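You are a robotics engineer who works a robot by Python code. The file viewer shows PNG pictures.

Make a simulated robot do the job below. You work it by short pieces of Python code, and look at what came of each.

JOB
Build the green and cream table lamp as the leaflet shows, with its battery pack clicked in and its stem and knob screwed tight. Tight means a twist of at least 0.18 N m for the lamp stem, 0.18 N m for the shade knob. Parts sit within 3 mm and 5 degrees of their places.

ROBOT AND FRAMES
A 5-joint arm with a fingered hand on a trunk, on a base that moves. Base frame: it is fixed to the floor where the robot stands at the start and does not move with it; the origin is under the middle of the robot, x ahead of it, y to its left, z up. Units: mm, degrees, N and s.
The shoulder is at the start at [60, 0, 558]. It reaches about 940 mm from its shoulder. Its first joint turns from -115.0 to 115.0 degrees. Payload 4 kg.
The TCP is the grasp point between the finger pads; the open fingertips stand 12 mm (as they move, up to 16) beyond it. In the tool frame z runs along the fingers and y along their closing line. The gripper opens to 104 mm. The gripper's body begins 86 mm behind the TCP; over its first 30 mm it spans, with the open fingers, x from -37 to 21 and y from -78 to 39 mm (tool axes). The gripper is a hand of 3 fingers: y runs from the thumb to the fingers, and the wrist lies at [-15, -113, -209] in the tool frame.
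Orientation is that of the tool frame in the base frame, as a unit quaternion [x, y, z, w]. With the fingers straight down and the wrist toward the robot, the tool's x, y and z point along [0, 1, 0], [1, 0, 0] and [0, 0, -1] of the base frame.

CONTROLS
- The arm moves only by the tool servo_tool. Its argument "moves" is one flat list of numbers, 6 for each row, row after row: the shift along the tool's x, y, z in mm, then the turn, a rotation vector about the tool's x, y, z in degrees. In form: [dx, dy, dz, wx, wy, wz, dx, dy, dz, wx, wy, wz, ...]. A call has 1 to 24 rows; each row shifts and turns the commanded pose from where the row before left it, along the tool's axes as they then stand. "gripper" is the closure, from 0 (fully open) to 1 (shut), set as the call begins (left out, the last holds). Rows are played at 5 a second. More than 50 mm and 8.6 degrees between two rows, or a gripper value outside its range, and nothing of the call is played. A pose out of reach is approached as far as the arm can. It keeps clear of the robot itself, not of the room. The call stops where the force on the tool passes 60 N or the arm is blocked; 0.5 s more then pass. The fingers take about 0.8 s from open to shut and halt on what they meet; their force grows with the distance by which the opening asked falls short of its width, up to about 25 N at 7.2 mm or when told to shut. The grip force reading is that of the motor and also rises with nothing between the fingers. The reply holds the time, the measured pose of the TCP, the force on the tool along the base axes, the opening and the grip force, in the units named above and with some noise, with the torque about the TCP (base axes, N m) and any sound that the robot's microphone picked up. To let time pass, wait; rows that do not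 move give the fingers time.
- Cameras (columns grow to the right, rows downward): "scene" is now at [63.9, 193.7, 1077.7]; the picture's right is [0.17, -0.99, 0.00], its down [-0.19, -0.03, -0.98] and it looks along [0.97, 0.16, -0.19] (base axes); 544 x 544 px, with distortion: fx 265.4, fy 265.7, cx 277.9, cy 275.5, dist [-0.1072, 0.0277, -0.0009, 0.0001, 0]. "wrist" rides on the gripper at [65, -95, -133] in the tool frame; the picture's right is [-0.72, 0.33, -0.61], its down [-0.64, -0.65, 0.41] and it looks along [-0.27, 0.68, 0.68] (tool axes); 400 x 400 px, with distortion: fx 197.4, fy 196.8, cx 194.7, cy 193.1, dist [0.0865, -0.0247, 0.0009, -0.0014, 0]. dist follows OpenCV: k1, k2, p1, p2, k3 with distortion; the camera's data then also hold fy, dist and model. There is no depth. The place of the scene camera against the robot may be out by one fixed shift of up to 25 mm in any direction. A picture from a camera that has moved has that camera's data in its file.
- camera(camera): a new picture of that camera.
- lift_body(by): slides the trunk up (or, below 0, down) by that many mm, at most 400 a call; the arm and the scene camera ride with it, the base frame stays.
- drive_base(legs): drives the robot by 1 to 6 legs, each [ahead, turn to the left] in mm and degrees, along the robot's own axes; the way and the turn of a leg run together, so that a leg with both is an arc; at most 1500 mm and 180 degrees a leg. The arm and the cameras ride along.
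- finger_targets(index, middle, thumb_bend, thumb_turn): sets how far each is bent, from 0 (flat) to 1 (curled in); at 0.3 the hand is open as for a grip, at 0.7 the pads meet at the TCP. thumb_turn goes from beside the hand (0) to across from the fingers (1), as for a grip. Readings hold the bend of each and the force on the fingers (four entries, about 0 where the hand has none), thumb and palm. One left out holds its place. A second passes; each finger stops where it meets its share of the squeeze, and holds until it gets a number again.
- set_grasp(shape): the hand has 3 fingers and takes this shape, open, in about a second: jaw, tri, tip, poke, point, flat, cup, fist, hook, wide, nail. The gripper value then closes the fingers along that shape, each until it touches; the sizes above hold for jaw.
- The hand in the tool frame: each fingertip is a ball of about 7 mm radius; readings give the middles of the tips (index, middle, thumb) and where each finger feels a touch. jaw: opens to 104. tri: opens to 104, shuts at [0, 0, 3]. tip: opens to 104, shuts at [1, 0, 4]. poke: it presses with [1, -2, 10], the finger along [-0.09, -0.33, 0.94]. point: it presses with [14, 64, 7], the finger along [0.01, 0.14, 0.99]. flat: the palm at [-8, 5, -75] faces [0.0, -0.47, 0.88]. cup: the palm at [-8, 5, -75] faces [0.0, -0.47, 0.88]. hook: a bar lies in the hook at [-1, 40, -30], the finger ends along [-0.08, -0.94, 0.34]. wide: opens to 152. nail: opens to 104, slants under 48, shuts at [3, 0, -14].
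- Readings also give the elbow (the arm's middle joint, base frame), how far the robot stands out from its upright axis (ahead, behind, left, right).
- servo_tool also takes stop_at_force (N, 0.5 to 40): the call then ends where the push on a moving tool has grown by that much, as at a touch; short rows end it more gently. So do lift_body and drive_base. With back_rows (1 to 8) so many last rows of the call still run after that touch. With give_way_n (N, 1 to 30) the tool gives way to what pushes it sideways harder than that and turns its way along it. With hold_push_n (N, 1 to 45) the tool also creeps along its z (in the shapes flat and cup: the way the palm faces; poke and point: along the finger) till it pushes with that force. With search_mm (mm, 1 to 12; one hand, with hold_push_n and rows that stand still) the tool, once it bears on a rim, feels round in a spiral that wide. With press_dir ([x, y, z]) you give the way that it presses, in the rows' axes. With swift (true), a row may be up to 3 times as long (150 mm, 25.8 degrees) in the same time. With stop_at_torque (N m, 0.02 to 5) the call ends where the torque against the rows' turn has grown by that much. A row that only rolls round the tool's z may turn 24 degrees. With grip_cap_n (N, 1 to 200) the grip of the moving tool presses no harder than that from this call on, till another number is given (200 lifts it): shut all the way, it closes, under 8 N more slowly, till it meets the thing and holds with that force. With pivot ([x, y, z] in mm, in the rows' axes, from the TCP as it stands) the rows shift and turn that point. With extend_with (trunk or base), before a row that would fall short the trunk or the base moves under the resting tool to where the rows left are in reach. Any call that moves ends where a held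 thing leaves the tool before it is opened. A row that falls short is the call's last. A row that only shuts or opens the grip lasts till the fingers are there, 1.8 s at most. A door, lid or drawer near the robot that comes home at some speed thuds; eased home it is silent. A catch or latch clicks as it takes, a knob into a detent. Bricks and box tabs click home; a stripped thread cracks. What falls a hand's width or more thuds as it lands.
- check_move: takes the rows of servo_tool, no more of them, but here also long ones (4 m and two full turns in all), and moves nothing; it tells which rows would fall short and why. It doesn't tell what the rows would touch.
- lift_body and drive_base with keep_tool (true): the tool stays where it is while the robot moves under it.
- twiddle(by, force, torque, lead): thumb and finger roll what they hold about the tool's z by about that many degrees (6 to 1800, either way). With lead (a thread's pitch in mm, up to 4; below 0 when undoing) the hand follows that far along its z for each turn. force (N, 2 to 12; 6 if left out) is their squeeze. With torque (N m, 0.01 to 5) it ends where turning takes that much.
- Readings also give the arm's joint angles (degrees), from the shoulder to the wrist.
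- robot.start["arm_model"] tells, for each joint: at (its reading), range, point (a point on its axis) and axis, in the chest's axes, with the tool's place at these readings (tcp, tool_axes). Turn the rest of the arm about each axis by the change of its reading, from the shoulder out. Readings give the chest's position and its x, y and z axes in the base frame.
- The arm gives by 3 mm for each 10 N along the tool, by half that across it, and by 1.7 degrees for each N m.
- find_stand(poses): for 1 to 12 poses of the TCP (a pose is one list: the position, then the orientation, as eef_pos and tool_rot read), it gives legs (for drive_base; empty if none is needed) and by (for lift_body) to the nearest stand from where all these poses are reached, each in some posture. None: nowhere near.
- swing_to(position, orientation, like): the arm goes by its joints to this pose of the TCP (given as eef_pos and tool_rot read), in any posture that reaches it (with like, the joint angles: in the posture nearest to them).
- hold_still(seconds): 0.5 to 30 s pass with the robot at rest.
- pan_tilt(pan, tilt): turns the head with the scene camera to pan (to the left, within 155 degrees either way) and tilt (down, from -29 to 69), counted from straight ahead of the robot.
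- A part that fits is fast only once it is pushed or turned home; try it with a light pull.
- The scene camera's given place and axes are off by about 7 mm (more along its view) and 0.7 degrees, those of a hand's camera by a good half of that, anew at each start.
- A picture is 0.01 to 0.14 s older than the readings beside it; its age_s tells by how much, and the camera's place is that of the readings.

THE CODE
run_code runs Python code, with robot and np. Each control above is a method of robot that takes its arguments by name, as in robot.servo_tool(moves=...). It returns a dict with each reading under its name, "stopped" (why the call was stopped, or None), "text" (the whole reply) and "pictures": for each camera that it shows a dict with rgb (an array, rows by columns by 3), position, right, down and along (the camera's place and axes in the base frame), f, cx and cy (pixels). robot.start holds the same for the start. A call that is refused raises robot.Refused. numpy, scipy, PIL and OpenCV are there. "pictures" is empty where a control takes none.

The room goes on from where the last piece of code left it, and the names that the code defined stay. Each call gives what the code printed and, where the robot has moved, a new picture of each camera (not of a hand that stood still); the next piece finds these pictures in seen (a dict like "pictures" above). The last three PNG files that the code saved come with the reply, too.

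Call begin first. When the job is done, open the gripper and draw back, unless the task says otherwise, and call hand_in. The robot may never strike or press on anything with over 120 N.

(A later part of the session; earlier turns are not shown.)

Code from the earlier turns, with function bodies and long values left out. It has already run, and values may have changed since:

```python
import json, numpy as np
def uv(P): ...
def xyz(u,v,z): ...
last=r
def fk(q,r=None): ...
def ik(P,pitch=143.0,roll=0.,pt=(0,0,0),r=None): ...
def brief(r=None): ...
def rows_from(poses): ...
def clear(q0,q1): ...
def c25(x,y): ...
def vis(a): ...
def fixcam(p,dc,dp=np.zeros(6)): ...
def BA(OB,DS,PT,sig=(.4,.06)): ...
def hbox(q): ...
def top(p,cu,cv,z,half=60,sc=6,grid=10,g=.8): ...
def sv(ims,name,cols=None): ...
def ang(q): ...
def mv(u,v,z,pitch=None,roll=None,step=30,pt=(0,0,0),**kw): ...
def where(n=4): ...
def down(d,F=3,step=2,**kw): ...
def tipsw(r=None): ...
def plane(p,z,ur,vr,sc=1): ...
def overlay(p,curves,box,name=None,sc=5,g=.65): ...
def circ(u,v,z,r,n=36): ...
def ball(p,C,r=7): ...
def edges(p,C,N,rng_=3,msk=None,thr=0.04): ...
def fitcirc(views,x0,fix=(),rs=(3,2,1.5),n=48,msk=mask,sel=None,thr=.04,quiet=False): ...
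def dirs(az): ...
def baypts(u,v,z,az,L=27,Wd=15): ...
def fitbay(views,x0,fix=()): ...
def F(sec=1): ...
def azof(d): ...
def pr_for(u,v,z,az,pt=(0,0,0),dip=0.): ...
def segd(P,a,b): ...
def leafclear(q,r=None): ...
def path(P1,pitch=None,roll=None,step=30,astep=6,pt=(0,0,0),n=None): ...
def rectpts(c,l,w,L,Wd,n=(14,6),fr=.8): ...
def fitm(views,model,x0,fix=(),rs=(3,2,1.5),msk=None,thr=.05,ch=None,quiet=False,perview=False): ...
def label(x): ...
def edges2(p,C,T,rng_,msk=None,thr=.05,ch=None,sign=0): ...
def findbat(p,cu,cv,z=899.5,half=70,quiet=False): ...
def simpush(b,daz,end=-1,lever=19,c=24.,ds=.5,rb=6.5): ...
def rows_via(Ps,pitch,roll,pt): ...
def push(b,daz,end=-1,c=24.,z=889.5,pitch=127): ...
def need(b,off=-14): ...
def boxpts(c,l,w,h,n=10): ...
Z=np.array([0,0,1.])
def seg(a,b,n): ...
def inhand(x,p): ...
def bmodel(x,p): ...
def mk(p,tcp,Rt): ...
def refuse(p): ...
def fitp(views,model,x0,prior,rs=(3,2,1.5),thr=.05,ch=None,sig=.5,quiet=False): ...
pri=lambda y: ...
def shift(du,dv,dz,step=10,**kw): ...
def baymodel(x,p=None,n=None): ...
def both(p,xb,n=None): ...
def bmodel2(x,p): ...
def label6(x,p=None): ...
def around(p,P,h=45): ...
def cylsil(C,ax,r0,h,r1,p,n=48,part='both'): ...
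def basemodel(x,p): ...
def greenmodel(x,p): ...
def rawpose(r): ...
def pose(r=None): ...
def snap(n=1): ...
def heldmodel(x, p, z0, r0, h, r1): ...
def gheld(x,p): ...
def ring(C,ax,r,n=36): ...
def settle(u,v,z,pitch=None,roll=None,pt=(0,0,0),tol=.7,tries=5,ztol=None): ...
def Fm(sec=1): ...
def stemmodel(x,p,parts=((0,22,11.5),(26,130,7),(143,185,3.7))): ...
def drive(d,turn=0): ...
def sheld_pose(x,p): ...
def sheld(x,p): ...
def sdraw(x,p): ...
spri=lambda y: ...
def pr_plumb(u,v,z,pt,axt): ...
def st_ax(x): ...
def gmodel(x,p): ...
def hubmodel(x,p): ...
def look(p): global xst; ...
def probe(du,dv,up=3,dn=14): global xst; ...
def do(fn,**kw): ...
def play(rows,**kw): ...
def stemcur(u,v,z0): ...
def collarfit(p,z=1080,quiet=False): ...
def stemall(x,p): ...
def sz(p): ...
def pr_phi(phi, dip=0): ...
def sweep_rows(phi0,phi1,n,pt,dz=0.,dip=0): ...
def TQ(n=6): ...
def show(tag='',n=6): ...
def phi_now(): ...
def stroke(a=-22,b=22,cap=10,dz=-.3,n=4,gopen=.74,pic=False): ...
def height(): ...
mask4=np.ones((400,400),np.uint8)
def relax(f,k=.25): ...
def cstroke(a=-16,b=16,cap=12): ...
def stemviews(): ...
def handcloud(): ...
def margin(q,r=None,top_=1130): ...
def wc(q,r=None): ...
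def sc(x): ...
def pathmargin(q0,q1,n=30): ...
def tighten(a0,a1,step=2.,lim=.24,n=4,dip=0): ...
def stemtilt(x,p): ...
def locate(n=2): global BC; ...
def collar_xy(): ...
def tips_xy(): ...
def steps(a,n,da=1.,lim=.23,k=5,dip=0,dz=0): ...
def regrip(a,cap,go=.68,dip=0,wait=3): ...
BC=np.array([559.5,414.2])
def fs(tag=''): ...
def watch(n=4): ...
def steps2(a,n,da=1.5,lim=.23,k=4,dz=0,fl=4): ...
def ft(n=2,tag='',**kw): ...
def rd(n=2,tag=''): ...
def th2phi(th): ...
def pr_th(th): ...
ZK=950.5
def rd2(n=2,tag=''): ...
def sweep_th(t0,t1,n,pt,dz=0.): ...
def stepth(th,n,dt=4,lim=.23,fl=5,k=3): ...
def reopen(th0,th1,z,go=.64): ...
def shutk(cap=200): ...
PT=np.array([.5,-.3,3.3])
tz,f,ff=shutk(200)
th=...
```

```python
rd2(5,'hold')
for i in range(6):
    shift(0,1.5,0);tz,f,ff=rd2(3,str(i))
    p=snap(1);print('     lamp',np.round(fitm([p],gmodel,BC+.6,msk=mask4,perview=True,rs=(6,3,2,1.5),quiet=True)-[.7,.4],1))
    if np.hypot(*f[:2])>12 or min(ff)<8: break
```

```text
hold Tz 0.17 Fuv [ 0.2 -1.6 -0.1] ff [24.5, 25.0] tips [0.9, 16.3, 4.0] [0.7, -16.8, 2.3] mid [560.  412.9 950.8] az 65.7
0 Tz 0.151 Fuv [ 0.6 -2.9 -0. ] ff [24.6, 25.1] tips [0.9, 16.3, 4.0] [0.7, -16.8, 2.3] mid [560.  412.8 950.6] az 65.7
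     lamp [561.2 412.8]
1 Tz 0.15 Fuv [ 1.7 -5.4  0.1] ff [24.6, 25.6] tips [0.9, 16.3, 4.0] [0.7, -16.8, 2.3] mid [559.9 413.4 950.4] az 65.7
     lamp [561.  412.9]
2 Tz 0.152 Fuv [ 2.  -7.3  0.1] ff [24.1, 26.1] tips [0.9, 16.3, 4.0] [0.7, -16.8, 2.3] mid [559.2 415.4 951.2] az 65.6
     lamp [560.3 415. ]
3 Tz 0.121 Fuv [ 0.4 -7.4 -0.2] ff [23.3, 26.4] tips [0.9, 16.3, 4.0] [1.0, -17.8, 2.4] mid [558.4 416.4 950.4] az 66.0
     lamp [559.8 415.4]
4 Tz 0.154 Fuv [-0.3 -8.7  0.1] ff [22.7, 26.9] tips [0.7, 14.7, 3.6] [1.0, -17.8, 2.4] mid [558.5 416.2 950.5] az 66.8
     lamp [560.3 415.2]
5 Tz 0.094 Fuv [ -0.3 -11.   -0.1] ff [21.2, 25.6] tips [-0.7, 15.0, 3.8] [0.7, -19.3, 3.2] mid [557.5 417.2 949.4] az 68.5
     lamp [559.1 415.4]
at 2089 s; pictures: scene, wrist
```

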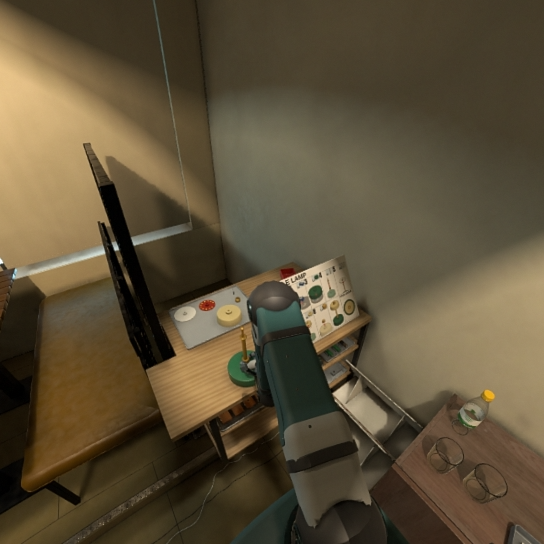

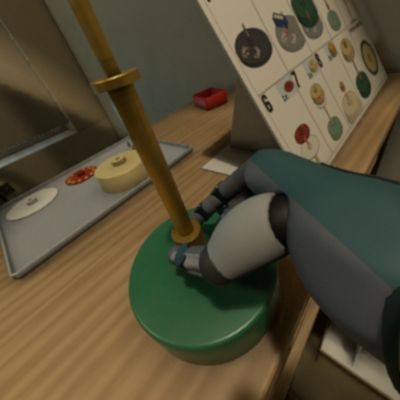

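```python
shift(0,-3,0);tz,f,ff=rd2(2)
shift(np.clip(f[0]*.4,-2,2),np.clip(f[1]*.4,-3,3),0);rd2(2)
def stroke(th0=29,ths=(44,48,52,56),z=None,cap=200,k=4,lim=.235):
    global th
    reopen(th,th0,z or ZK);th=th0
    tz,f,ff=shutk(cap)
    if not(min(ff)>12 and np.hypot(*f[:2])<5): return None
    out=[]
    for t1 in ths:
        r=play(sweep_th(th,t1,max(2,int((t1-th)/2)),PT));th=t1;t0=r['torque'][2]
        tz,f,ff=rd2(k,f'{th} {th2phi(th):.1f} first {t0}');out.append(tz)
        if tz>lim or np.hypot(*f[:2])>7 or min(ff)<8: break
    return out
for i in range(2):
    o=stroke()
    if o is None or max(o)>.22: break
```

```text
Tz 0.137 Fuv [ 0.3 -6.2  0. ] ff [22.0, 25.0] tips [-0.7, 15.0, 3.8] [0.3, -18.7, 3.3] mid [558.1 417.1 949.2] az 68.3
 Tz 0.112 Fuv [-2.3 -1.6  0. ] ff [21.3, 24.5] tips [-0.7, 15.0, 3.8] [0.3, -18.7, 3.3] mid [559.8 416.2 949.6] az 68.6
[560.52575512 415.49881983]
[559.8 414.6 950.2]
12 Tz -0.013 Fuv [-0.   1.5 -0.2] ff [11.0, 10.0] tips [0.3, 17.4, 3.6] [-0.8, -18.3, 3.1] mid [560.2 414.3 949.6] az 50.6
    [[-0.1, 13.9, 4.3], None, [-1.0, -13.0, 1.4]]
200 Tz 0.01 Fuv [-1.9  2.   0.1] ff [22.3, 22.4] tips [2.4, 17.3, 4.1] [1.6, -17.5, 2.9] mid [558.8 416.2 950.1] az 50.4
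    [[-0.6, 13.4, 3.5], None, [0.0, -12.3, 2.2]]
44 42.7 first 0.07 Tz 0.069 Fuv [ 0.1 -1.1  0.1] ff [22.5, 22.6] tips [1.0, 16.7, 4.0] [0.2, -16.5, 2.5] mid [560.2 415.5 950. ] az 60.1
48 44.6 first 0.11 Tz 0.111 Fuv [ 0.2 -1.2 -0.1] ff [23.3, 23.7] tips [2.2, 16.4, 4.8] [0.8, -17.2, 3.4] mid [559.2 416.7 950.5] az 61.4
52 46.3 first 0.19 Tz 0.131 Fuv [ 0.8 -0.8 -0. ] ff [23.9, 23.9] tips [2.2, 16.4, 4.8] [1.1, -17.8, 2.4] mid [558.6 416.3 950.8] az 61.9
56 47.7 first 0.12 Tz 0.143 Fuv [ 1.  -1.4 -0. ] ff [24.2, 24.1] tips [0.6, 17.6, 4.1] [0.6, -15.9, 1.6] mid [559.8 416.1 950.8] az 64.2
[560.21111925 415.64953312]
[559.8 415.6 951. ]
12 Tz -0.022 Fuv [ 0.1  2.2 -0.2] ff [12.7, 11.5] tips [0.8, 16.2, 4.0] [1.0, -19.2, 3.3] mid [559.4 415.1 950.5] az 52.5
    [[0.0, 12.4, 3.8], None, [-1.5, -12.5, 2.5]]
200 Tz 0.047 Fuv [-0.6  3.4 -0.1] ff [25.4, 23.6] tips [0.2, 15.5, 3.2] [0.4, -18.6, 3.4] mid [558.5 415.1 950.2] az 53.0
    [[-0.9, 13.4, 4.3], None, [-0.9, -12.9, 1.1]]
44 42.7 first 0.05 Tz 0.063 Fuv [ 1.4  1.4 -0. ] ff [25.0, 22.8] tips [0.4, 15.8, 4.9] [-1.0, -17.3, 2.4] mid [559.4 415.5 951. ] az 58.0
48 44.6 first 0.09 Tz 0.1 Fuv [2.7 1.  0. ] ff [25.2, 22.3] tips [0.4, 15.8, 4.9] [0.2, -16.8, 1.2] mid [559.3 415.5 951.7] az 59.7
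52 46.3 first 0.12 Tz 0.124 Fuv [4.8 0.9 0.1] ff [27.2, 22.2] tips [0.4, 17.0, 4.4] [0.2, -16.8, 1.2] mid [559.3 415.6 951.4] az 61.8
56 47.7 first 0.07 Tz 0.123 Fuv [5.4 0.7 0.1] ff [27.0, 22.0] tips [0.4, 17.0, 4.4] [0.2, -16.8, 1.2] mid [558.6 415.6 951.3] az 63.1
at 2146 s; pictures: scene, wrist
```

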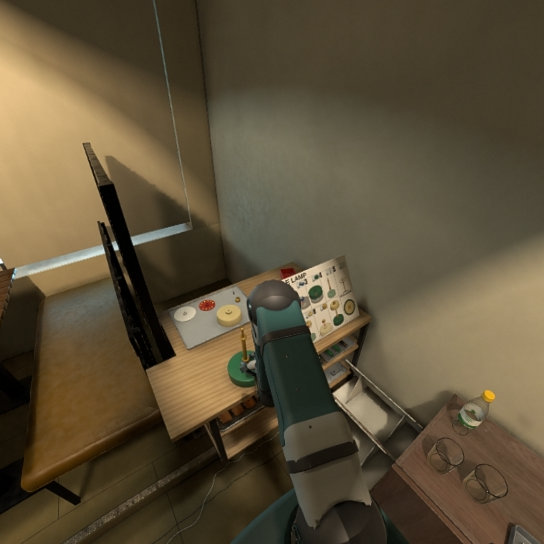

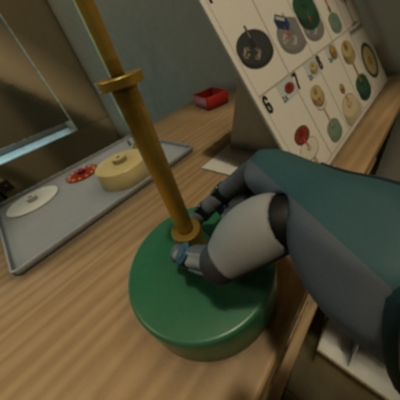

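```python
reopen(th,28,ZK);th=28
def watch2(n,tag=''):
    L=[]
    for i in range(n):
        do('hold_still',seconds=.5);L.append((last['finger forces'][0],last['finger forces'][4]))
    print(tag,' '.join(f'{a}/{b}' for a,b in L),last['fingertips'][0],last['fingertips'][2]);return np.array(L)
play([0]*42,gripper=1,grip_cap_n=12);watch2(10,'12')
for cap in (18,21,23):
    play([0]*12,gripper=1,grip_cap_n=cap);watch2(16,str(cap))
rd2(4)
```

```text
[559.79716793 415.83122167]
[560.  416.1 951.2]
12 10.4/9.9 10.4/9.9 10.5/9.9 10.4/9.9 10.4/9.8 10.3/9.9 10.4/9.9 10.4/9.9 10.4/9.9 10.4/9.9 [1.0, 16.7, 4.1] [-0.5, -18.8, 3.0]
18 14.8/16.5 15.2/17.2 16.3/16.0 12.2/11.0 14.9/14.3 16.0/14.7 9.5/8.7 8.4/7.8 14.9/14.4 15.6/16.6 15.4/16.6 15.4/16.8 15.4/16.7 15.4/16.8 15.5/16.7 15.5/16.6 [2.1, 17.8, 4.5] [1.5, -18.1, 2.2]
21 21.8/18.5 21.1/18.4 21.0/18.4 20.8/18.3 20.5/19.0 20.4/19.1 20.6/19.0 20.6/19.0 20.5/19.0 20.4/19.0 20.5/19.0 20.5/19.0 20.5/19.0 20.5/18.9 20.6/19.0 20.4/19.0 [1.4, 14.8, 4.5] [1.2, -17.9, 1.4]
23 22.6/19.4 22.5/20.0 22.1/20.1 21.8/20.2 21.6/20.2 21.7/20.2 21.5/20.1 21.5/20.1 21.4/20.1 21.3/20.0 21.4/20.0 21.3/20.1 21.4/20.1 21.3/20.2 21.4/20.0 21.3/20.1 [0.9, 14.8, 4.2] [1.2, -17.9, 1.4]
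 Tz 0.054 Fuv [-4.9  5.8  0.9] ff [21.5, 20.0] tips [0.9, 14.8, 4.2] [1.2, -17.9, 1.4] mid [557.5 416.  951.3] az 49.7
at 2188 s; pictures: scene, wrist
```

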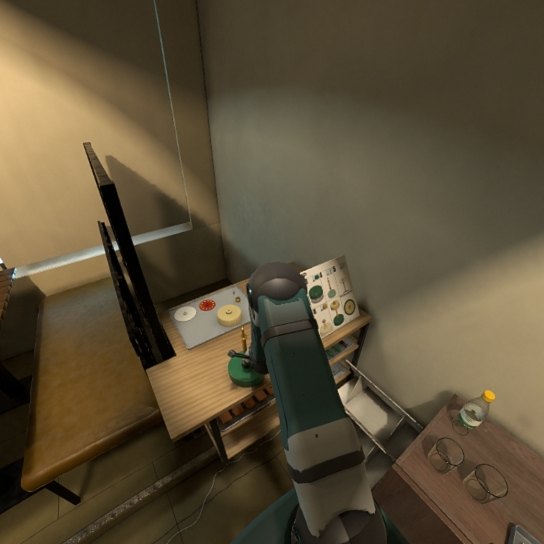

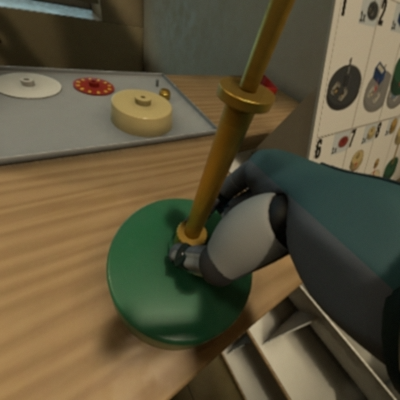

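```python
shift(-.8,1.,0);rd2(3);print(last.get('touch'))
th=stepth(th,9,dt=3,k=4,lim=.235,fl=9);print(last.get('touch'))
```

```text
Tz 0.046 Fuv [-2.5  3.9  2. ] ff [20.8, 19.2] tips [0.9, 14.8, 4.2] [0.7, -16.7, 2.3] mid [557.5 417.  950.9] az 49.5
[[-0.2, 12.7, 2.4], None, [0.7, -12.5, 1.9]]
31 34.3 Tz 0.099 Fuv [-2.4  3.8  2.5] ff [21.7, 19.3] tips [0.9, 14.8, 4.2] [-0.5, -17.2, 2.4] mid [557.4 416.2 950.7] az 50.1
34 36.6 Tz 0.128 Fuv [-1.4  3.8  2. ] ff [22.4, 19.9] tips [0.9, 14.8, 4.2] [1.4, -17.1, 1.7] mid [556.6 417.6 951.7] az 54.4
37 38.6 Tz 0.147 Fuv [-1.9  3.7  0.5] ff [22.2, 19.9] tips [0.9, 14.8, 4.2] [1.4, -17.1, 1.7] mid [556.7 417.6 952. ] az 56.3
40 40.5 Tz 0.189 Fuv [-2.7  4.9  0.7] ff [23.0, 19.8] tips [0.9, 14.8, 4.2] [1.4, -17.1, 1.7] mid [556.1 417.7 951.2] az 58.0
43 42.1 Tz 0.22 Fuv [-2.3  4.8  0.3] ff [22.9, 19.9] tips [0.9, 14.8, 4.2] [1.4, -17.1, 1.7] mid [556.  417.9 951.2] az 59.4
46 43.7 Tz 0.209 Fuv [-1.6  5.3  0.8] ff [23.5, 19.7] tips [0.9, 14.8, 4.2] [1.4, -17.1, 1.7] mid [555.9 418.4 951.6] az 60.9
49 45.0 Tz 0.188 Fuv [-3.   5.4  0.8] ff [22.7, 20.2] tips [0.9, 14.8, 4.2] [1.4, -17.1, 1.7] mid [555.8 418.8 952. ] az 61.9
52 46.3 Tz 0.188 Fuv [-0.6  6.5  0.6] ff [23.8, 18.7] tips [0.9, 14.8, 4.2] [1.3, -16.3, 2.4] mid [555.9 418.9 951.5] az 64.0
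55 47.4 Tz 0.036 Fuv [-4.4  9.1  0.8] ff [20.1, 19.0] tips [0.9, 13.7, 3.2] [3.3, -16.0, 2.1] mid [557.3 420.2 952.6] az 68.2
[[0.0, 10.8, 2.1], None, [2.2, -13.0, -1.0]]
at 2215 s; pictures: scene, wrist
```

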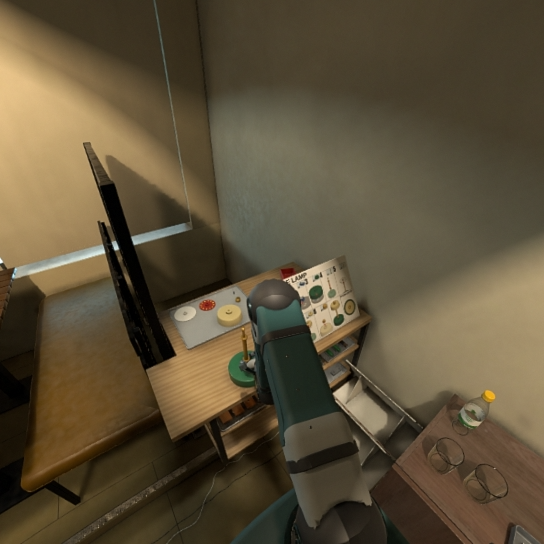

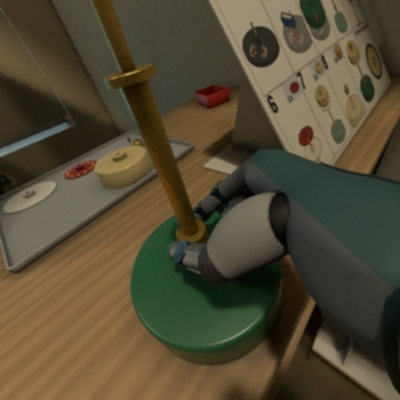

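```python
def steady(tag='',nmax=40,need=5):
    L=[]
    for i in range(nmax):
        do('hold_still',seconds=.5);L.append((last['finger forces'][0],last['finger forces'][4]))
        if len(L)>=need and np.ptp(np.array(L[-need:]),axis=0).max()<.35: break
    print(tag,len(L),' '.join(f'{a}/{b}' for a,b in L[-12:]));return len(L)<nmax
def stepth2(th,n,dt=3,lim=.25,fl=8,k=4,axis=None):
    best=0
    for i in range(n):
        play(sweep_th(th,th+dt,2,PT));th+=dt
        tz,f,ff=rd2(k,f'{th} {th2phi(th):.1f}');p,Rm=pose();m=uv(p+Rm@PT)[:2]-(BC if axis is None else axis)
        ta=tz+(m[0]*f[1]-m[1]*f[0])/1000;print('      about the axis',round(ta,3));best=max(best,ta)
        if ta>lim or np.hypot(*f[:2])>fl or min(ff)<3 or ta<best-.05: break
    return th,best
reopen(th,28,ZK);th=28
play([0]*42,gripper=1,grip_cap_n=24);ok=steady('24');tz,f,ff=rd2(4);print(last.get('touch'))
if ok and np.hypot(*f[:2])<7:
    th,best=stepth2(th,9);print(best)
```

```text
[563.29618946 411.54837715]
[563.6 411.6 950.4]
24 5 11.7/10.9 11.6/10.9 11.6/11.0 11.6/10.9 11.6/11.0
 Tz 0.029 Fuv [-0.4  1.2  0. ] ff [14.9, 13.6] tips [0.1, 16.1, 3.9] [0.7, -19.1, 3.1] mid [562.1 411.4 950.2] az 52.4
[[-0.5, 11.5, 4.7], None, [-0.3, -13.4, 3.1]]
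31 34.3 Tz 0.063 Fuv [4.7 0.5 0. ] ff [0.3, 0.6] tips [2.4, 2.0, 2.5] [8.0, -0.8, -1.5] mid [560.1 414.9 954. ] az 98.2
      about the axis 0.058
0.05846565714827105
at 2233 s; pictures: scene, wrist
```

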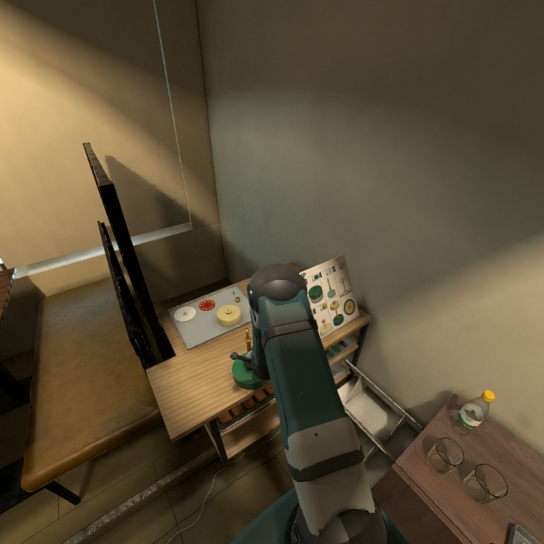

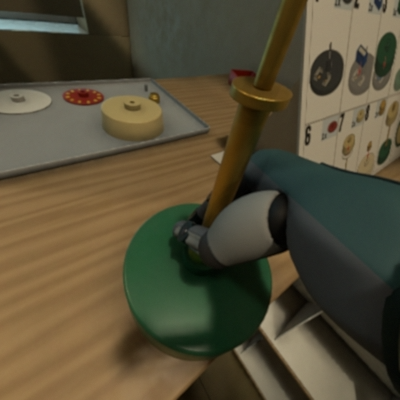

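```python
fs();p=snap(2)
x=fitm([p],gmodel,BC+[8,-8],msk=mask4,perview=True,rs=(14,8,4,2,1.5))
y=fitm([p],stemtilt,[x[0]-.7,x[1]-.4,937,0,0],fix=(2,),perview=True,rs=(6,3,2,1.5))
overlay(p,stemcur(x[0]-.7,x[1]-.4,937)+[gmodel(x,p)[0]],(60,40,340,380),'a.png',sc=3);rd2(3)
```

```text
None tip [0.72, 1.0, 0.71, 0.98] [[2.4, 2.0, 2.5], [-8.8, -2.3, -59.6], [8.0, -0.8, -1.5]] [0.3, 16.1, 0.1, 0.1, 0.6, 0.0] 4.0 24.0 [None, [-3.3, -0.2, -36.5], [2.1, -6.9, -24.1]]
[570.  399.1] n 25 mad 0.13
[ 5.693e+02  3.997e+02  9.370e+02 -6.000e-01 -8.000e-01] n 46 mad 0.39
 Tz 0.02 Fuv [ 2.7 -0.8 -0.2] ff [0.3, 1.1] tips [2.4, 2.0, 2.5] [8.6, 0.0, -0.8] mid [560.9 415.9 954.1] az 115.2
at 2235 s; pictures: scene, wrist, a.png
```

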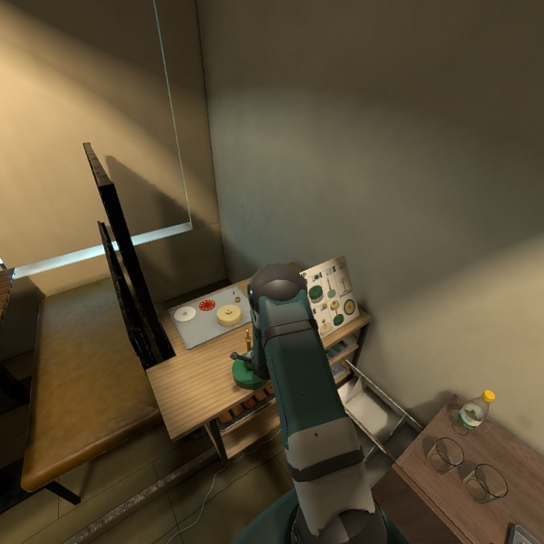

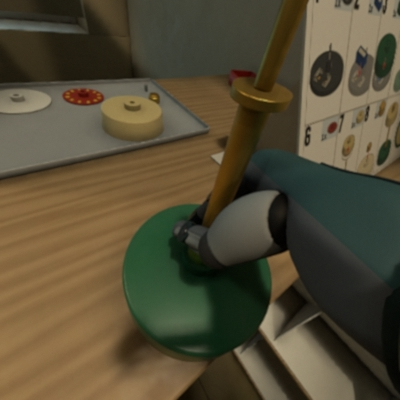

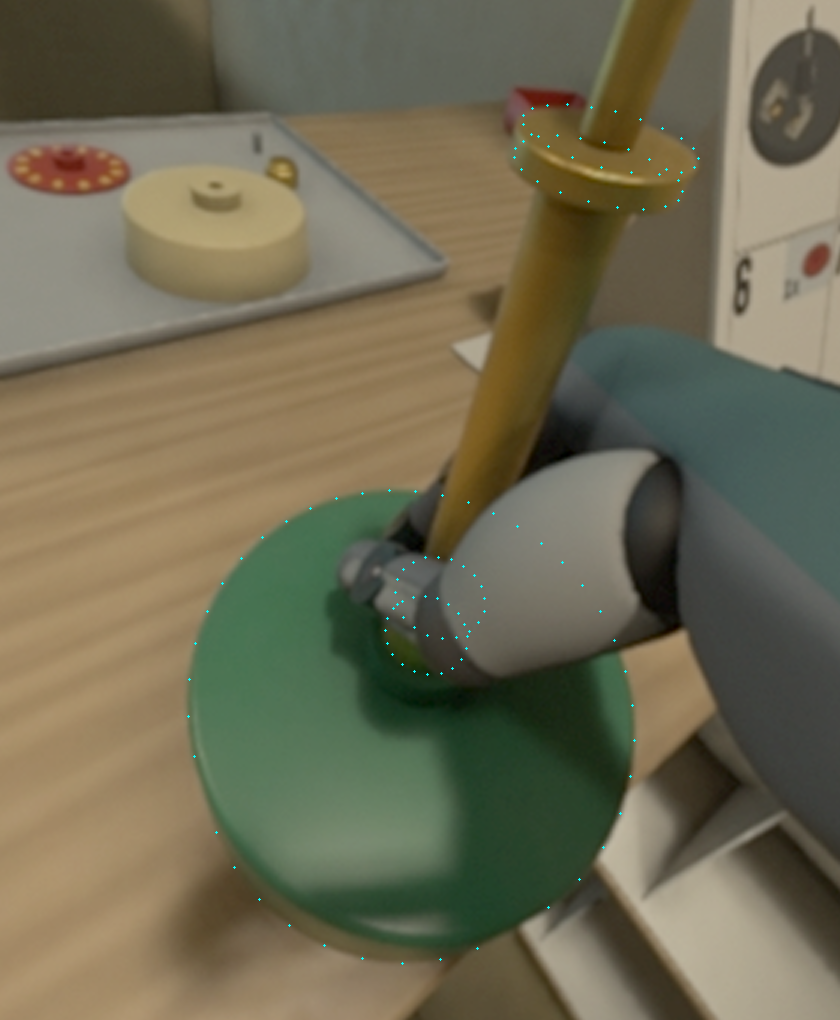

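```python
play([0]*30,gripper=.5,grip_cap_n=12);fs('open');rd2(2)
print(locate(2))
p0=uv(pose()[0]);r=shift(0,0,8,stop_at_force=3)
r=shift(.62*110,-.79*110,0,step=12,stop_at_force=3);print(r['stopped'])
print(locate(2))
th=50;fw=np.array([np.sin(np.radians(-24)),np.cos(np.radians(-24))])
S=BC-fw*95
mv(*S,950,*pr_th(th),pt=PT,stop_at_force=3);play([0]*18,gripper=.2);fs()
q,e=ik(xyz(*S,905),*pr_th(th),PT);print(np.round(q),e,leafclear(q),hbox(q))
p=snap(2);print(tipsw());overlay(p,stemcur(*BC,937)+[circ(*BC,920,69.5)],(0,0,400,400),'a.png',sc=2)
```

```text
open None tip [0.49, 0.92, 0.49, 1.0] [[-0.5, 32.8, 3.5], [-10.1, -3.6, -46.7], [0.7, -34.7, 2.8]] [0.0, 4.6, 0.0, 0.0, 0.0, 0.0] 52.9 0.1 [None, [-5.6, 0.2, -27.2], None]
 Tz 0.167 Fuv [ 8.3 -1.  -2.2] ff [0.0, 0.0] tips [-0.5, 32.8, 3.5] [0.7, -34.7, 2.8] mid [562.1 412.5 949.8] az 55.5
[561.47818712 412.46692919]
STOP stopped in row 1: the force on the tool changed by as much a
None
[561.55031154 413.38734611]
 None tip [0.38, 0.93, 0.37, 0.99] [[-1.3, 48.1, 4.2], [-9.4, -3.7, -46.8], [0.1, -50.4, 2.7]] [0.0, 0.1, 0.1, 0.0, 0.1, 0.1] 82.7 0.0 None
[ 27.  68.   0. 123.   0. -71.  63.] 2.0994103099801233e-13 [461, 334, 220] (array([498., 129., 871.]), array([ 707.,  369., 1065.]))
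[[645.64010763 340.51112313 949.95098181]
 [608.53775032 283.27624129 976.35994589]
 [551.2142894  312.49355603 952.24025792]]
at 2252 s; pictures: scene, wrist, a.png
```

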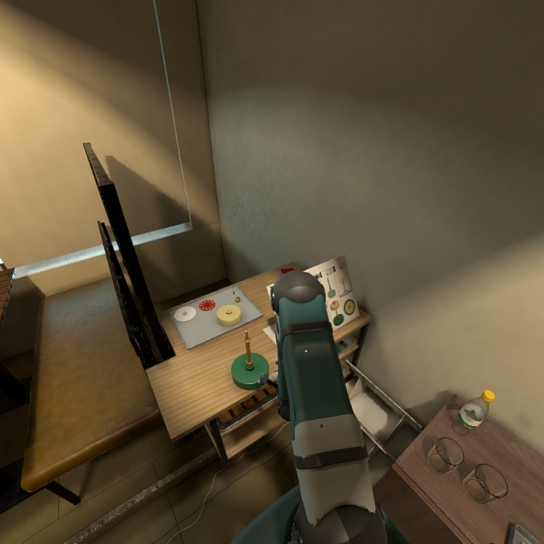

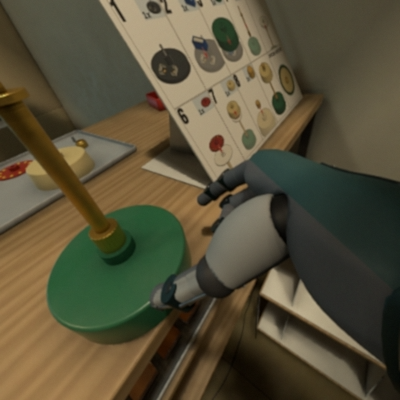

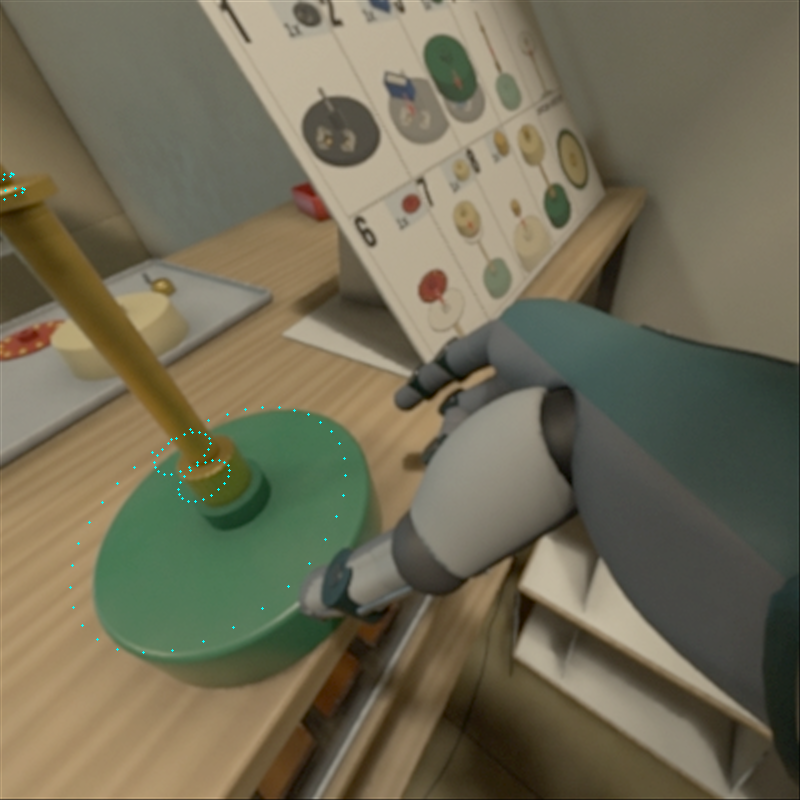

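```python
def locate(n=2,guess=None):
    global BC
    gs=[];g=np.array(BC if guess is None else guess,float)
    for i in range(n):
        p=snap(1);c=[fitm([p],gmodel,g+.6,msk=mask4,perview=True,rs=rs,quiet=True) for rs in((5,3,2,1.5),(14,8,4,2,1.5))]
        sc=[len(edges2(p,*gmodel(x,p),1.2,mask4,.05,None)) for x in c];g=c[int(np.argmax(sc))]-[.7,.4];gs.append(g)
        if max(sc)<15: print('weak fit',sc)
        if i<n-1: shift(0,0,.5*(-1)**i)
    BC=np.mean(gs,0);return BC
print(locate(2,[569,399]))
S=BC-fw*85
mv(*S,950,*pr_th(th),pt=PT,stop_at_force=3)
r=mv(*S,906,*pr_th(th),pt=PT,step=8,stop_at_force=2.5);print(r['stopped']);print(settle(*S,906,*pr_th(th),pt=PT));print(np.round(tipsw(),1));print(locate(2))
p=snap(2);overlay(p,stemcur(*BC,937)+[circ(*BC,920,69.5)],(0,0,400,400),'a.png',sc=2);rd2(2)
```

```text
[565.09489439 399.18221967]
None
[599.4 321.1 905.1]
[[646.  334.3 903.2]
 [608.7 277.2 929.7]
 [551.5 306.4 905.1]]
[565.04858744 399.21198003]
 Tz -0.02 Fuv [-0.2  0.1 -0. ] ff [0.1, 0.0] tips [-1.3, 48.1, 4.2] [0.1, -50.4, 2.7] mid [598.7 320.  903.8] az 73.6
at 2260 s; pictures: scene, wrist, a.png
```

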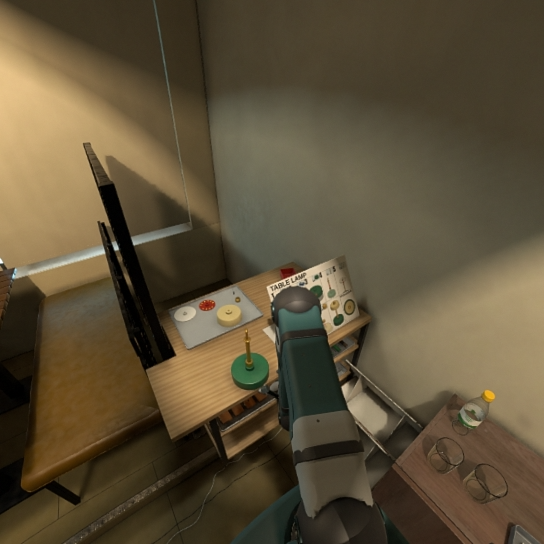

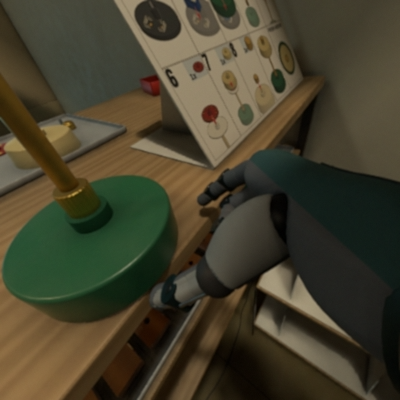

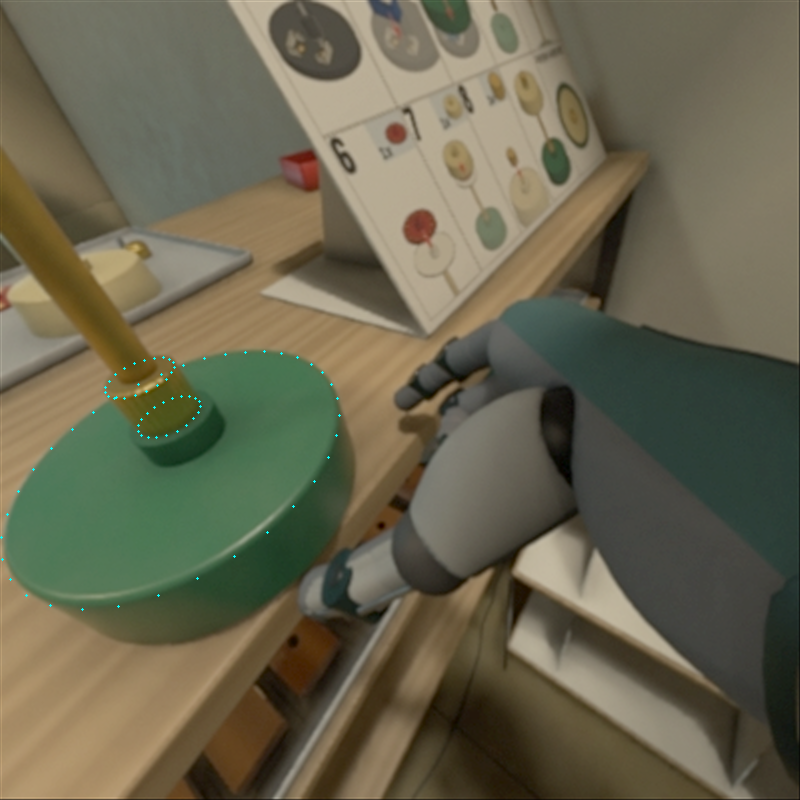

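```python
cl=np.array([.959,.282]);fw=np.array([-.282,.959])
shift(*(-9*cl),0,stop_at_force=3)
r=shift(*(fw*32),0,step=4,stop_at_force=3);print(r['stopped']);rd2(2)
for i in range(8):
    shift(*(fw*5),0,step=2.5);tz,f,ff=rd2(1,str(i))
    if i%2: print(locate(1,BC+fw*8))
    if np.hypot(*f[:2])>24 or BC[1]>434: break
shift(*(-fw*30),0,step=5);print(locate(2))
p=snap(2);overlay(p,stemcur(*BC,937)+[circ(*BC,920,69.5)],(0,0,400,400),'a.png',sc=2)
```

```text
STOP stopped in row 8: the force on the tool changed by as much a
stopped in row 8: the force on the tool changed by as much as was asked; the commanded pose now lies on the row's line, as far along as the tool got
 Tz -0.047 Fuv [ 2.1 -1.7  0.1] ff [3.7, 2.6] tips [-0.2, 50.4, 4.0] [-2.0, -49.0, 3.5] mid [584.  345.3 904.6] az 69.8
0 Tz -0.113 Fuv [ 3.7 -9.8  2. ] ff [7.0, 5.1] tips [-0.5, 50.0, 3.7] [-1.4, -49.4, 3.1] mid [582.8 347.3 905.2] az 70.0
1 Tz -0.07 Fuv [  5.2 -11.    1.6] ff [7.9, 6.4] tips [-1.2, 49.3, 3.8] [-1.4, -49.4, 3.1] mid [581.3 349.9 903.8] az 69.9
[563.1912653  401.10102357]
2 Tz -0.093 Fuv [  3.8 -10.2   1.6] ff [7.6, 6.2] tips [-1.9, 49.2, 3.5] [-1.2, -49.6, 2.8] mid [581.2 354.4 904.5] az 69.9
3 Tz -0.023 Fuv [  4.6 -11.7   1.6] ff [7.7, 6.7] tips [-2.0, 49.1, 2.6] [-3.3, -49.4, 3.1] mid [580.2 358.2 903.8] az 69.4
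[560.47905772 409.80781739]
4 Tz -0.08 Fuv [  6.  -11.9   1. ] ff [9.3, 7.8] tips [-2.1, 51.8, 3.4] [-3.8, -50.5, 3.7] mid [577.6 363.  902. ] az 68.7
5 Tz -0.042 Fuv [ 4.1 -9.5 -0.3] ff [8.0, 7.0] tips [-2.1, 51.8, 3.4] [-3.1, -52.5, 2.9] mid [575.  369.2 903.2] az 68.2
[556.36894735 419.09027855]
6 Tz -0.032 Fuv [ 4.4 -9.8  0.4] ff [8.0, 7.3] tips [-2.1, 51.8, 3.4] [-3.1, -52.5, 2.9] mid [573.7 374.6 903.4] az 67.8
7 Tz 0.006 Fuv [ 3.1 -9.1  0.1] ff [7.0, 7.0] tips [-2.1, 50.5, 4.6] [-3.2, -53.5, 1.6] mid [571.8 378.5 902.2] az 66.4
[553.07841193 427.99483398]
STOP stopped in row 6: the held thing left the tool; the commande
[552.66402216 428.88055833]
at 2281 s; pictures: scene, wrist, a.png
```

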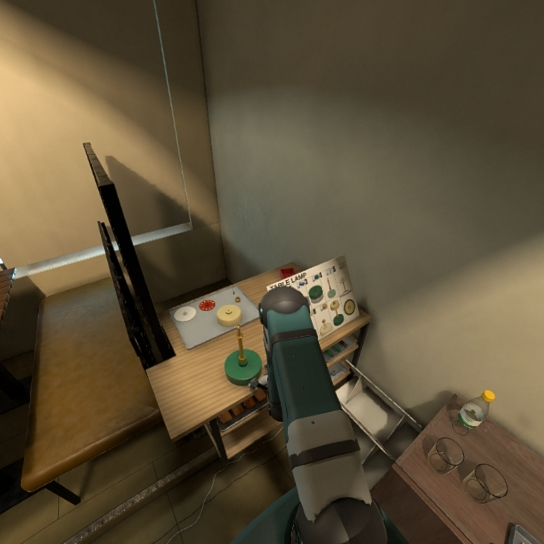

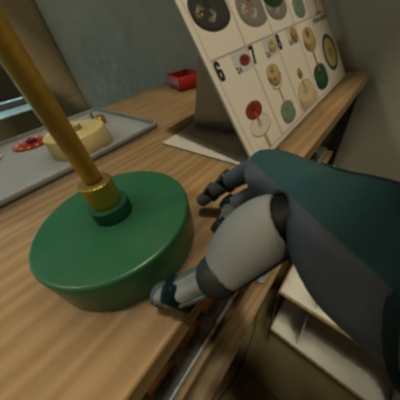

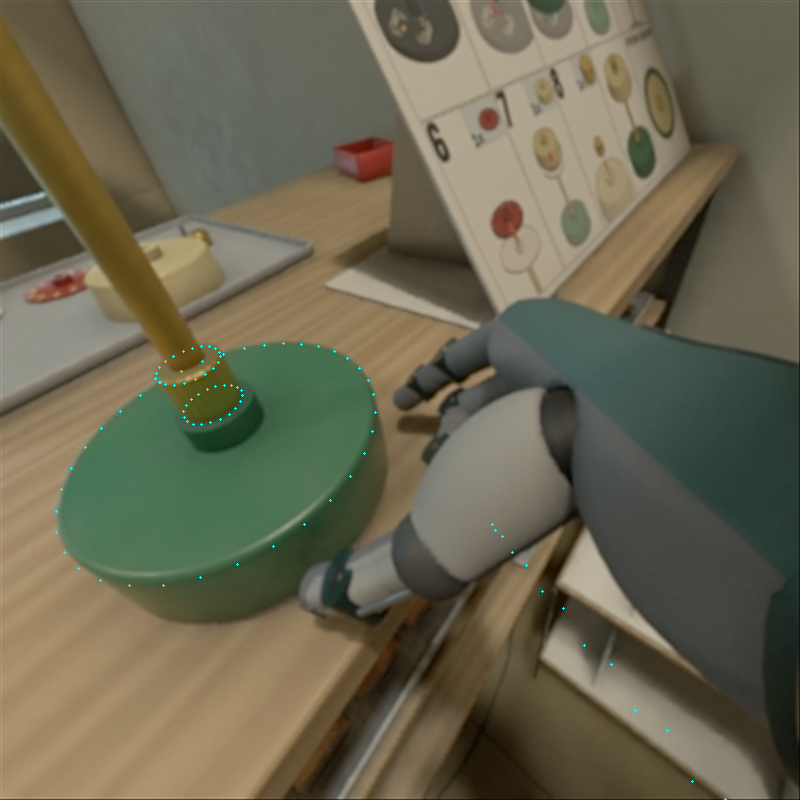

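```python
shift(*(-fw*15),0,step=5);shift(0,0,45,stop_at_force=3);play([0]*18,gripper=.5)
p0=uv(pose()[0]);mv(p0[0],p0[1],952,*pr_th(40),pt=PT,stop_at_force=3)
az=azof(pose()[1][:,1]);fw=np.array([-np.cos(np.radians(az)),np.sin(np.radians(az))])
mv(*(BC-fw*40),952,*pr_th(40),pt=PT,step=8,stop_at_force=3);r=mv(*BC,952,*pr_th(40),pt=PT,step=8,stop_at_force=3);print(r['stopped'])
th=40
def steady(tag='',fmin=0,nmax=50,need=7,fl=7):
    L=[]
    for i in range(nmax):
        do('hold_still',seconds=.5);L.append((last['finger forces'][0],last['finger forces'][4]));f=np.hypot(*last['mean force'][:2])
        if f>fl or (i>3 and min(L[-1])<2): print(tag,'ABORT',f,L[-4:]);play([0]*12,gripper=.6);return False
        if len(L)>=need and np.ptp(np.array(L[-need:]),axis=0).max()<.45 and np.mean(L[-1])>fmin: break
    print(tag,len(L),' '.join(f'{a}/{b}' for a,b in L[-16:]));return len(L)<nmax
def pinch(th0,z,back=.6,cap=200,fmin=21):
    global th
    reopen(th,th0,z);th=th0
    az=azof(pose()[1][:,1]);fw=np.array([-np.cos(np.radians(az)),np.sin(np.radians(az))])
    print(settle(*(BC-fw*back),z,*pr_th(th0),pt=PT,tol=.4,tries=6))
    play([0]*42,gripper=1,grip_cap_n=12)
    if not steady('12',8,need=4): return False
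    rd2(3);print('   ',last.get('touch'))
    play([0]*12,gripper=1,grip_cap_n=cap)
    ok=steady(str(cap),fmin);rd2(4);print('   ',last.get('touch'));return ok
if pinch(26,ZK):
    th,best=stepth2(th,9,lim=.26);print(best)
```

```text
None
[552.35738667 428.63272791]
[553.1 429.2 951.3]
[552.8 428.2 951.1]
12 4 11.6/9.9 11.5/9.9 11.6/9.9 11.6/9.9
 Tz 0.047 Fuv [0.7 1.8 0. ] ff [11.6, 9.9] tips [-0.8, 17.7, 4.4] [0.4, -18.4, 2.3] mid [553.1 427.5 949.9] az 49.1
    [[-1.8, 13.0, 4.0], None, [1.2, -12.7, 2.5]]
200 7 23.3/22.2 23.3/22.4 23.3/22.2 23.3/22.2 23.3/22.3 23.3/22.4 23.3/22.3
 Tz 0.089 Fuv [0.2 1.  1.1] ff [23.4, 22.3] tips [-0.8, 16.5, 4.0] [-0.5, -16.8, 3.1] mid [553.4 427.3 949.6] az 48.5
    [[-1.1, 13.3, 4.3], None, [1.3, -13.1, 3.0]]
29 32.7 Tz 0.152 Fuv [1.4 0.1 2.4] ff [25.7, 24.9] tips [0.7, 17.4, 4.1] [-0.8, -16.7, 1.1] mid [552.7 428.1 951. ] az 46.6
      about the axis 0.152
32 35.1 Tz 0.056 Fuv [ 3.3 -2.9  1.2] ff [22.1, 22.1] tips [0.7, 17.4, 4.1] [1.5, -16.8, 2.0] mid [554.1 426.7 951.5] az 53.3
      about the axis 0.06
0.15239413040104066
at 2320 s; pictures: scene, wrist
```

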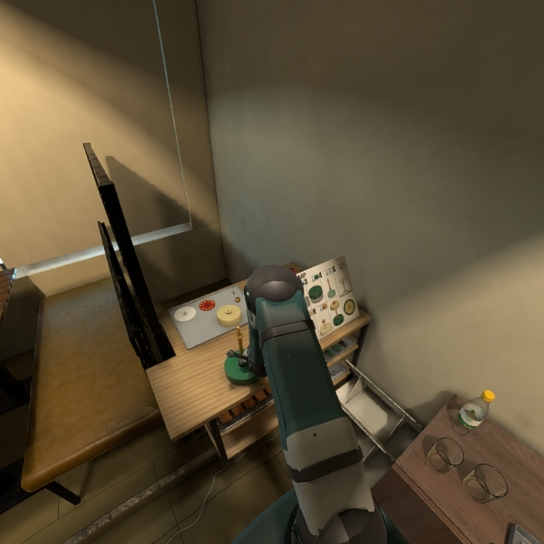

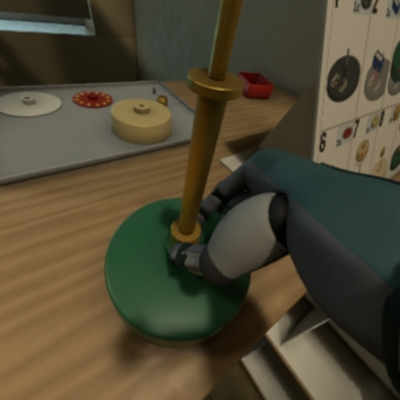

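```python
if steady('again',18):
    tz,f,ff=rd2(3);shift(np.clip(f[0]*.2,-1,1),np.clip(f[1]*.2,-1,1),0);rd2(3)
    th,best=stepth2(th,8,lim=.26);print(best)
```

```text
again 12 22.0/22.2 22.0/22.1 21.9/22.3 21.9/22.3 21.8/22.2 22.4/22.2 22.4/22.4 22.3/22.4 22.3/22.3 22.3/22.5 22.3/22.4 22.4/22.3
 Tz 0.034 Fuv [ 2.6 -2.4  1.1] ff [22.3, 22.4] tips [0.7, 17.4, 4.1] [-0.4, -17.2, 1.7] mid [554.3 425.7 950.9] az 50.4
 Tz 0.037 Fuv [ 0.7 -2.6  0.3] ff [21.5, 23.3] tips [0.3, 16.7, 3.8] [-0.4, -17.2, 1.7] mid [554.2 425.2 950.9] az 51.2
35 37.3 Tz 0.07 Fuv [ 1.7 -3.4  0.1] ff [22.3, 24.0] tips [0.3, 16.7, 3.8] [0.8, -18.0, 1.9] mid [553.7 425.7 951.4] az 55.2
      about the axis 0.07
38 39.2 Tz 0.083 Fuv [ 1.7 -3.3  0.8] ff [22.0, 23.7] tips [0.3, 16.7, 3.8] [0.4, -16.3, 2.4] mid [554.1 425.7 951. ] az 57.0
      about the axis 0.084
41 41.0 Tz 0.113 Fuv [ 3.2 -4.1 -0. ] ff [22.3, 23.4] tips [0.3, 16.7, 3.8] [0.4, -16.3, 2.4] mid [555.3 425.6 951.8] az 58.6
      about the axis 0.113
44 42.7 Tz 0.171 Fuv [ 3.8 -5.   1.1] ff [22.8, 24.2] tips [0.3, 16.7, 3.8] [-0.2, -16.5, 2.0] mid [555.  424.7 951.2] az 59.0
      about the axis 0.174
47 44.1 Tz 0.179 Fuv [ 5.1 -5.4  1. ] ff [23.6, 24.6] tips [0.3, 16.7, 3.8] [-0.2, -16.5, 2.0] mid [554.  425.  950.4] az 60.3
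      about the axis 0.19
50 45.5 Tz 0.213 Fuv [ 5.4 -5.4  0.5] ff [23.7, 24.3] tips [0.3, 16.7, 3.8] [-0.2, -16.5, 2.0] mid [553.7 424.7 950.4] az 61.6
      about the axis 0.228
53 46.6 Tz 0.205 Fuv [ 4.1 -7.1  0.6] ff [23.3, 25.7] tips [0.3, 16.7, 3.8] [-0.2, -16.5, 2.0] mid [553.7 425.1 950.7] az 62.6
      about the axis 0.213
0.2282089138830535
at 2349 s; pictures: scene, wrist
```

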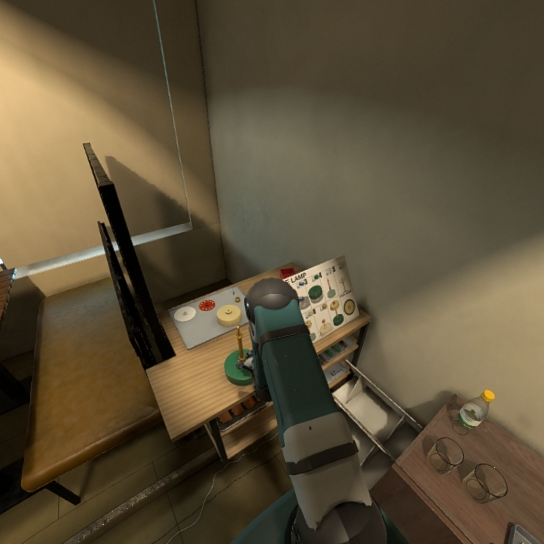

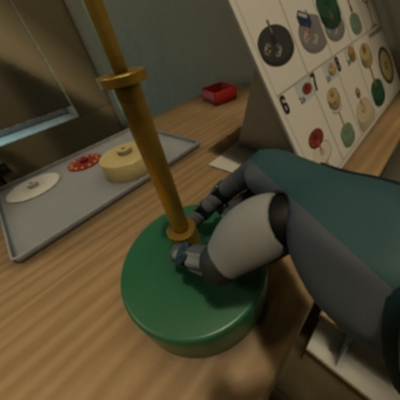

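```python
rd2(12,'hold')
play([0]*24,gripper=.5,grip_cap_n=12);rd2(10,'free');print(locate(2))
r=mv(*BC,ZK+5,*pr_th(45),pt=PT,stop_at_force=3)
r=mv(*BC,1180,*pr_th(45),pt=PT,step=15,stop_at_force=3);print(r['stopped'])
mv(*BC,1200,143,0);brief();print(locate(2))
```

```text
hold Tz 0.196 Fuv [ 3.7 -6.9  0.3] ff [23.1, 25.4] tips [0.3, 16.7, 3.8] [1.1, -16.6, 1.9] mid [554.  424.9 950.6] az 63.8
free Tz -0.008 Fuv [-0.   0.   0.1] ff [0.0, 0.0] tips [0.3, 33.4, 4.1] [1.8, -33.8, 3.1] mid [551.9 426.5 950. ] az 65.7
[551.623232   429.07960371]
None
t 2377.2 stop None uvz [ 552.4  427.5 1199.4] q [15.9, 22.0, 0.0, 105.2, 0.0, 16.0, -0.1] F [0.3, 0.8, 0.0] T [0.01, -0.01, 0.02] w 52.4 g 0.1 chestz 1292.8 {}
[552.15085322 429.08559821]
at 2379 s; pictures: scene, wrist
```

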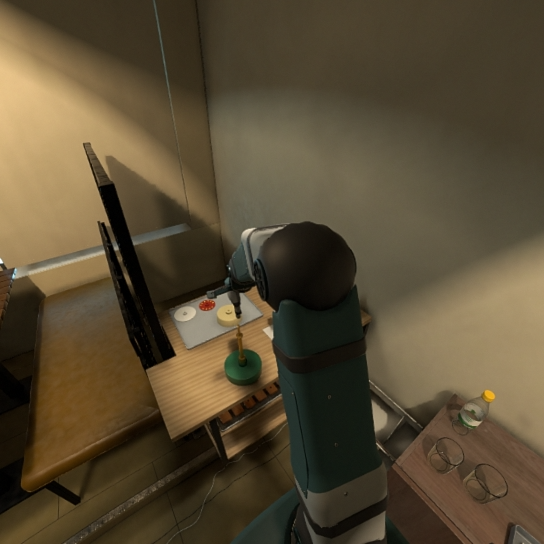

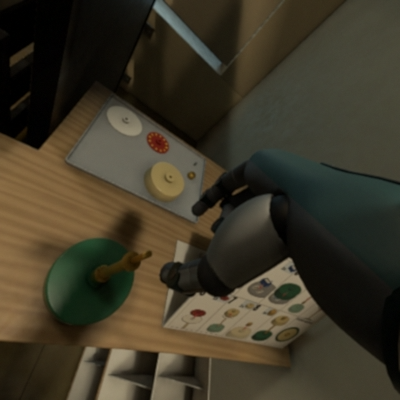

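```python
mv(*BC,1230,143,0)
do('set_grasp',shape='tri');do('hold_still',seconds=1.5);fs()
drive(280)
WC=np.array([481.5,856.3]);RC=np.array([593.5,854.4]);CC=np.array([643,712.8]);KC=np.array([736,797.])
for c in (WC,RC,CC,KC):
    q,e=ik(xyz(*c,900));print(np.round(q),round(e,1),leafclear(q))
mv(520,760,1100,143,0);brief()
mv(*WC,960,143,0,stop_at_force=4)
pw1=snap(3)
im=overlay(pw1,[circ(*WC,887.5,50.8),circ(*WC,896,9.8,16)],around(pw1,xyz(*WC,890),70),'a.png',sc=6)
```

```text
None tri [0.3, 0.3, 0.35, 0.97] [[10.2, 58.4, 3.8], [-9.2, 59.3, 4.0], [0.3, -58.5, 0.4]] [0.0, 0.0, 0.1, 0.0, 0.0, 0.0] 97.3 0.1 None
drive None [402.3  87.5   0. ] 60.0 [ 405.5   91.5 1292.3]
[ 7. 73.  0. 66.  0.  4.  0.] 0.0 [346, 289, 333]
[15. 76.  0. 59.  0.  8.  0.] 0.0 [296, 221, 272]
[ 24.  62.   0.  94.   0. -13.   0.] 0.0 [339, 140, 148]
[28. 76.  0. 60.  0.  7.  0.] 0.0 [258, 124, 180]
t 2386.3 stop None uvz [ 521.5  759.2 1101.4] q [11.6, 37.1, 0.0, 99.2, 0.0, 7.0, -0.1] F [0.1, 0.1, -1.2] T [0.01, 0.0, -0.04] w 97.3 g 0.0 chestz 1293.1 {}
at 2395 s; pictures: scene, wrist, a.png
```

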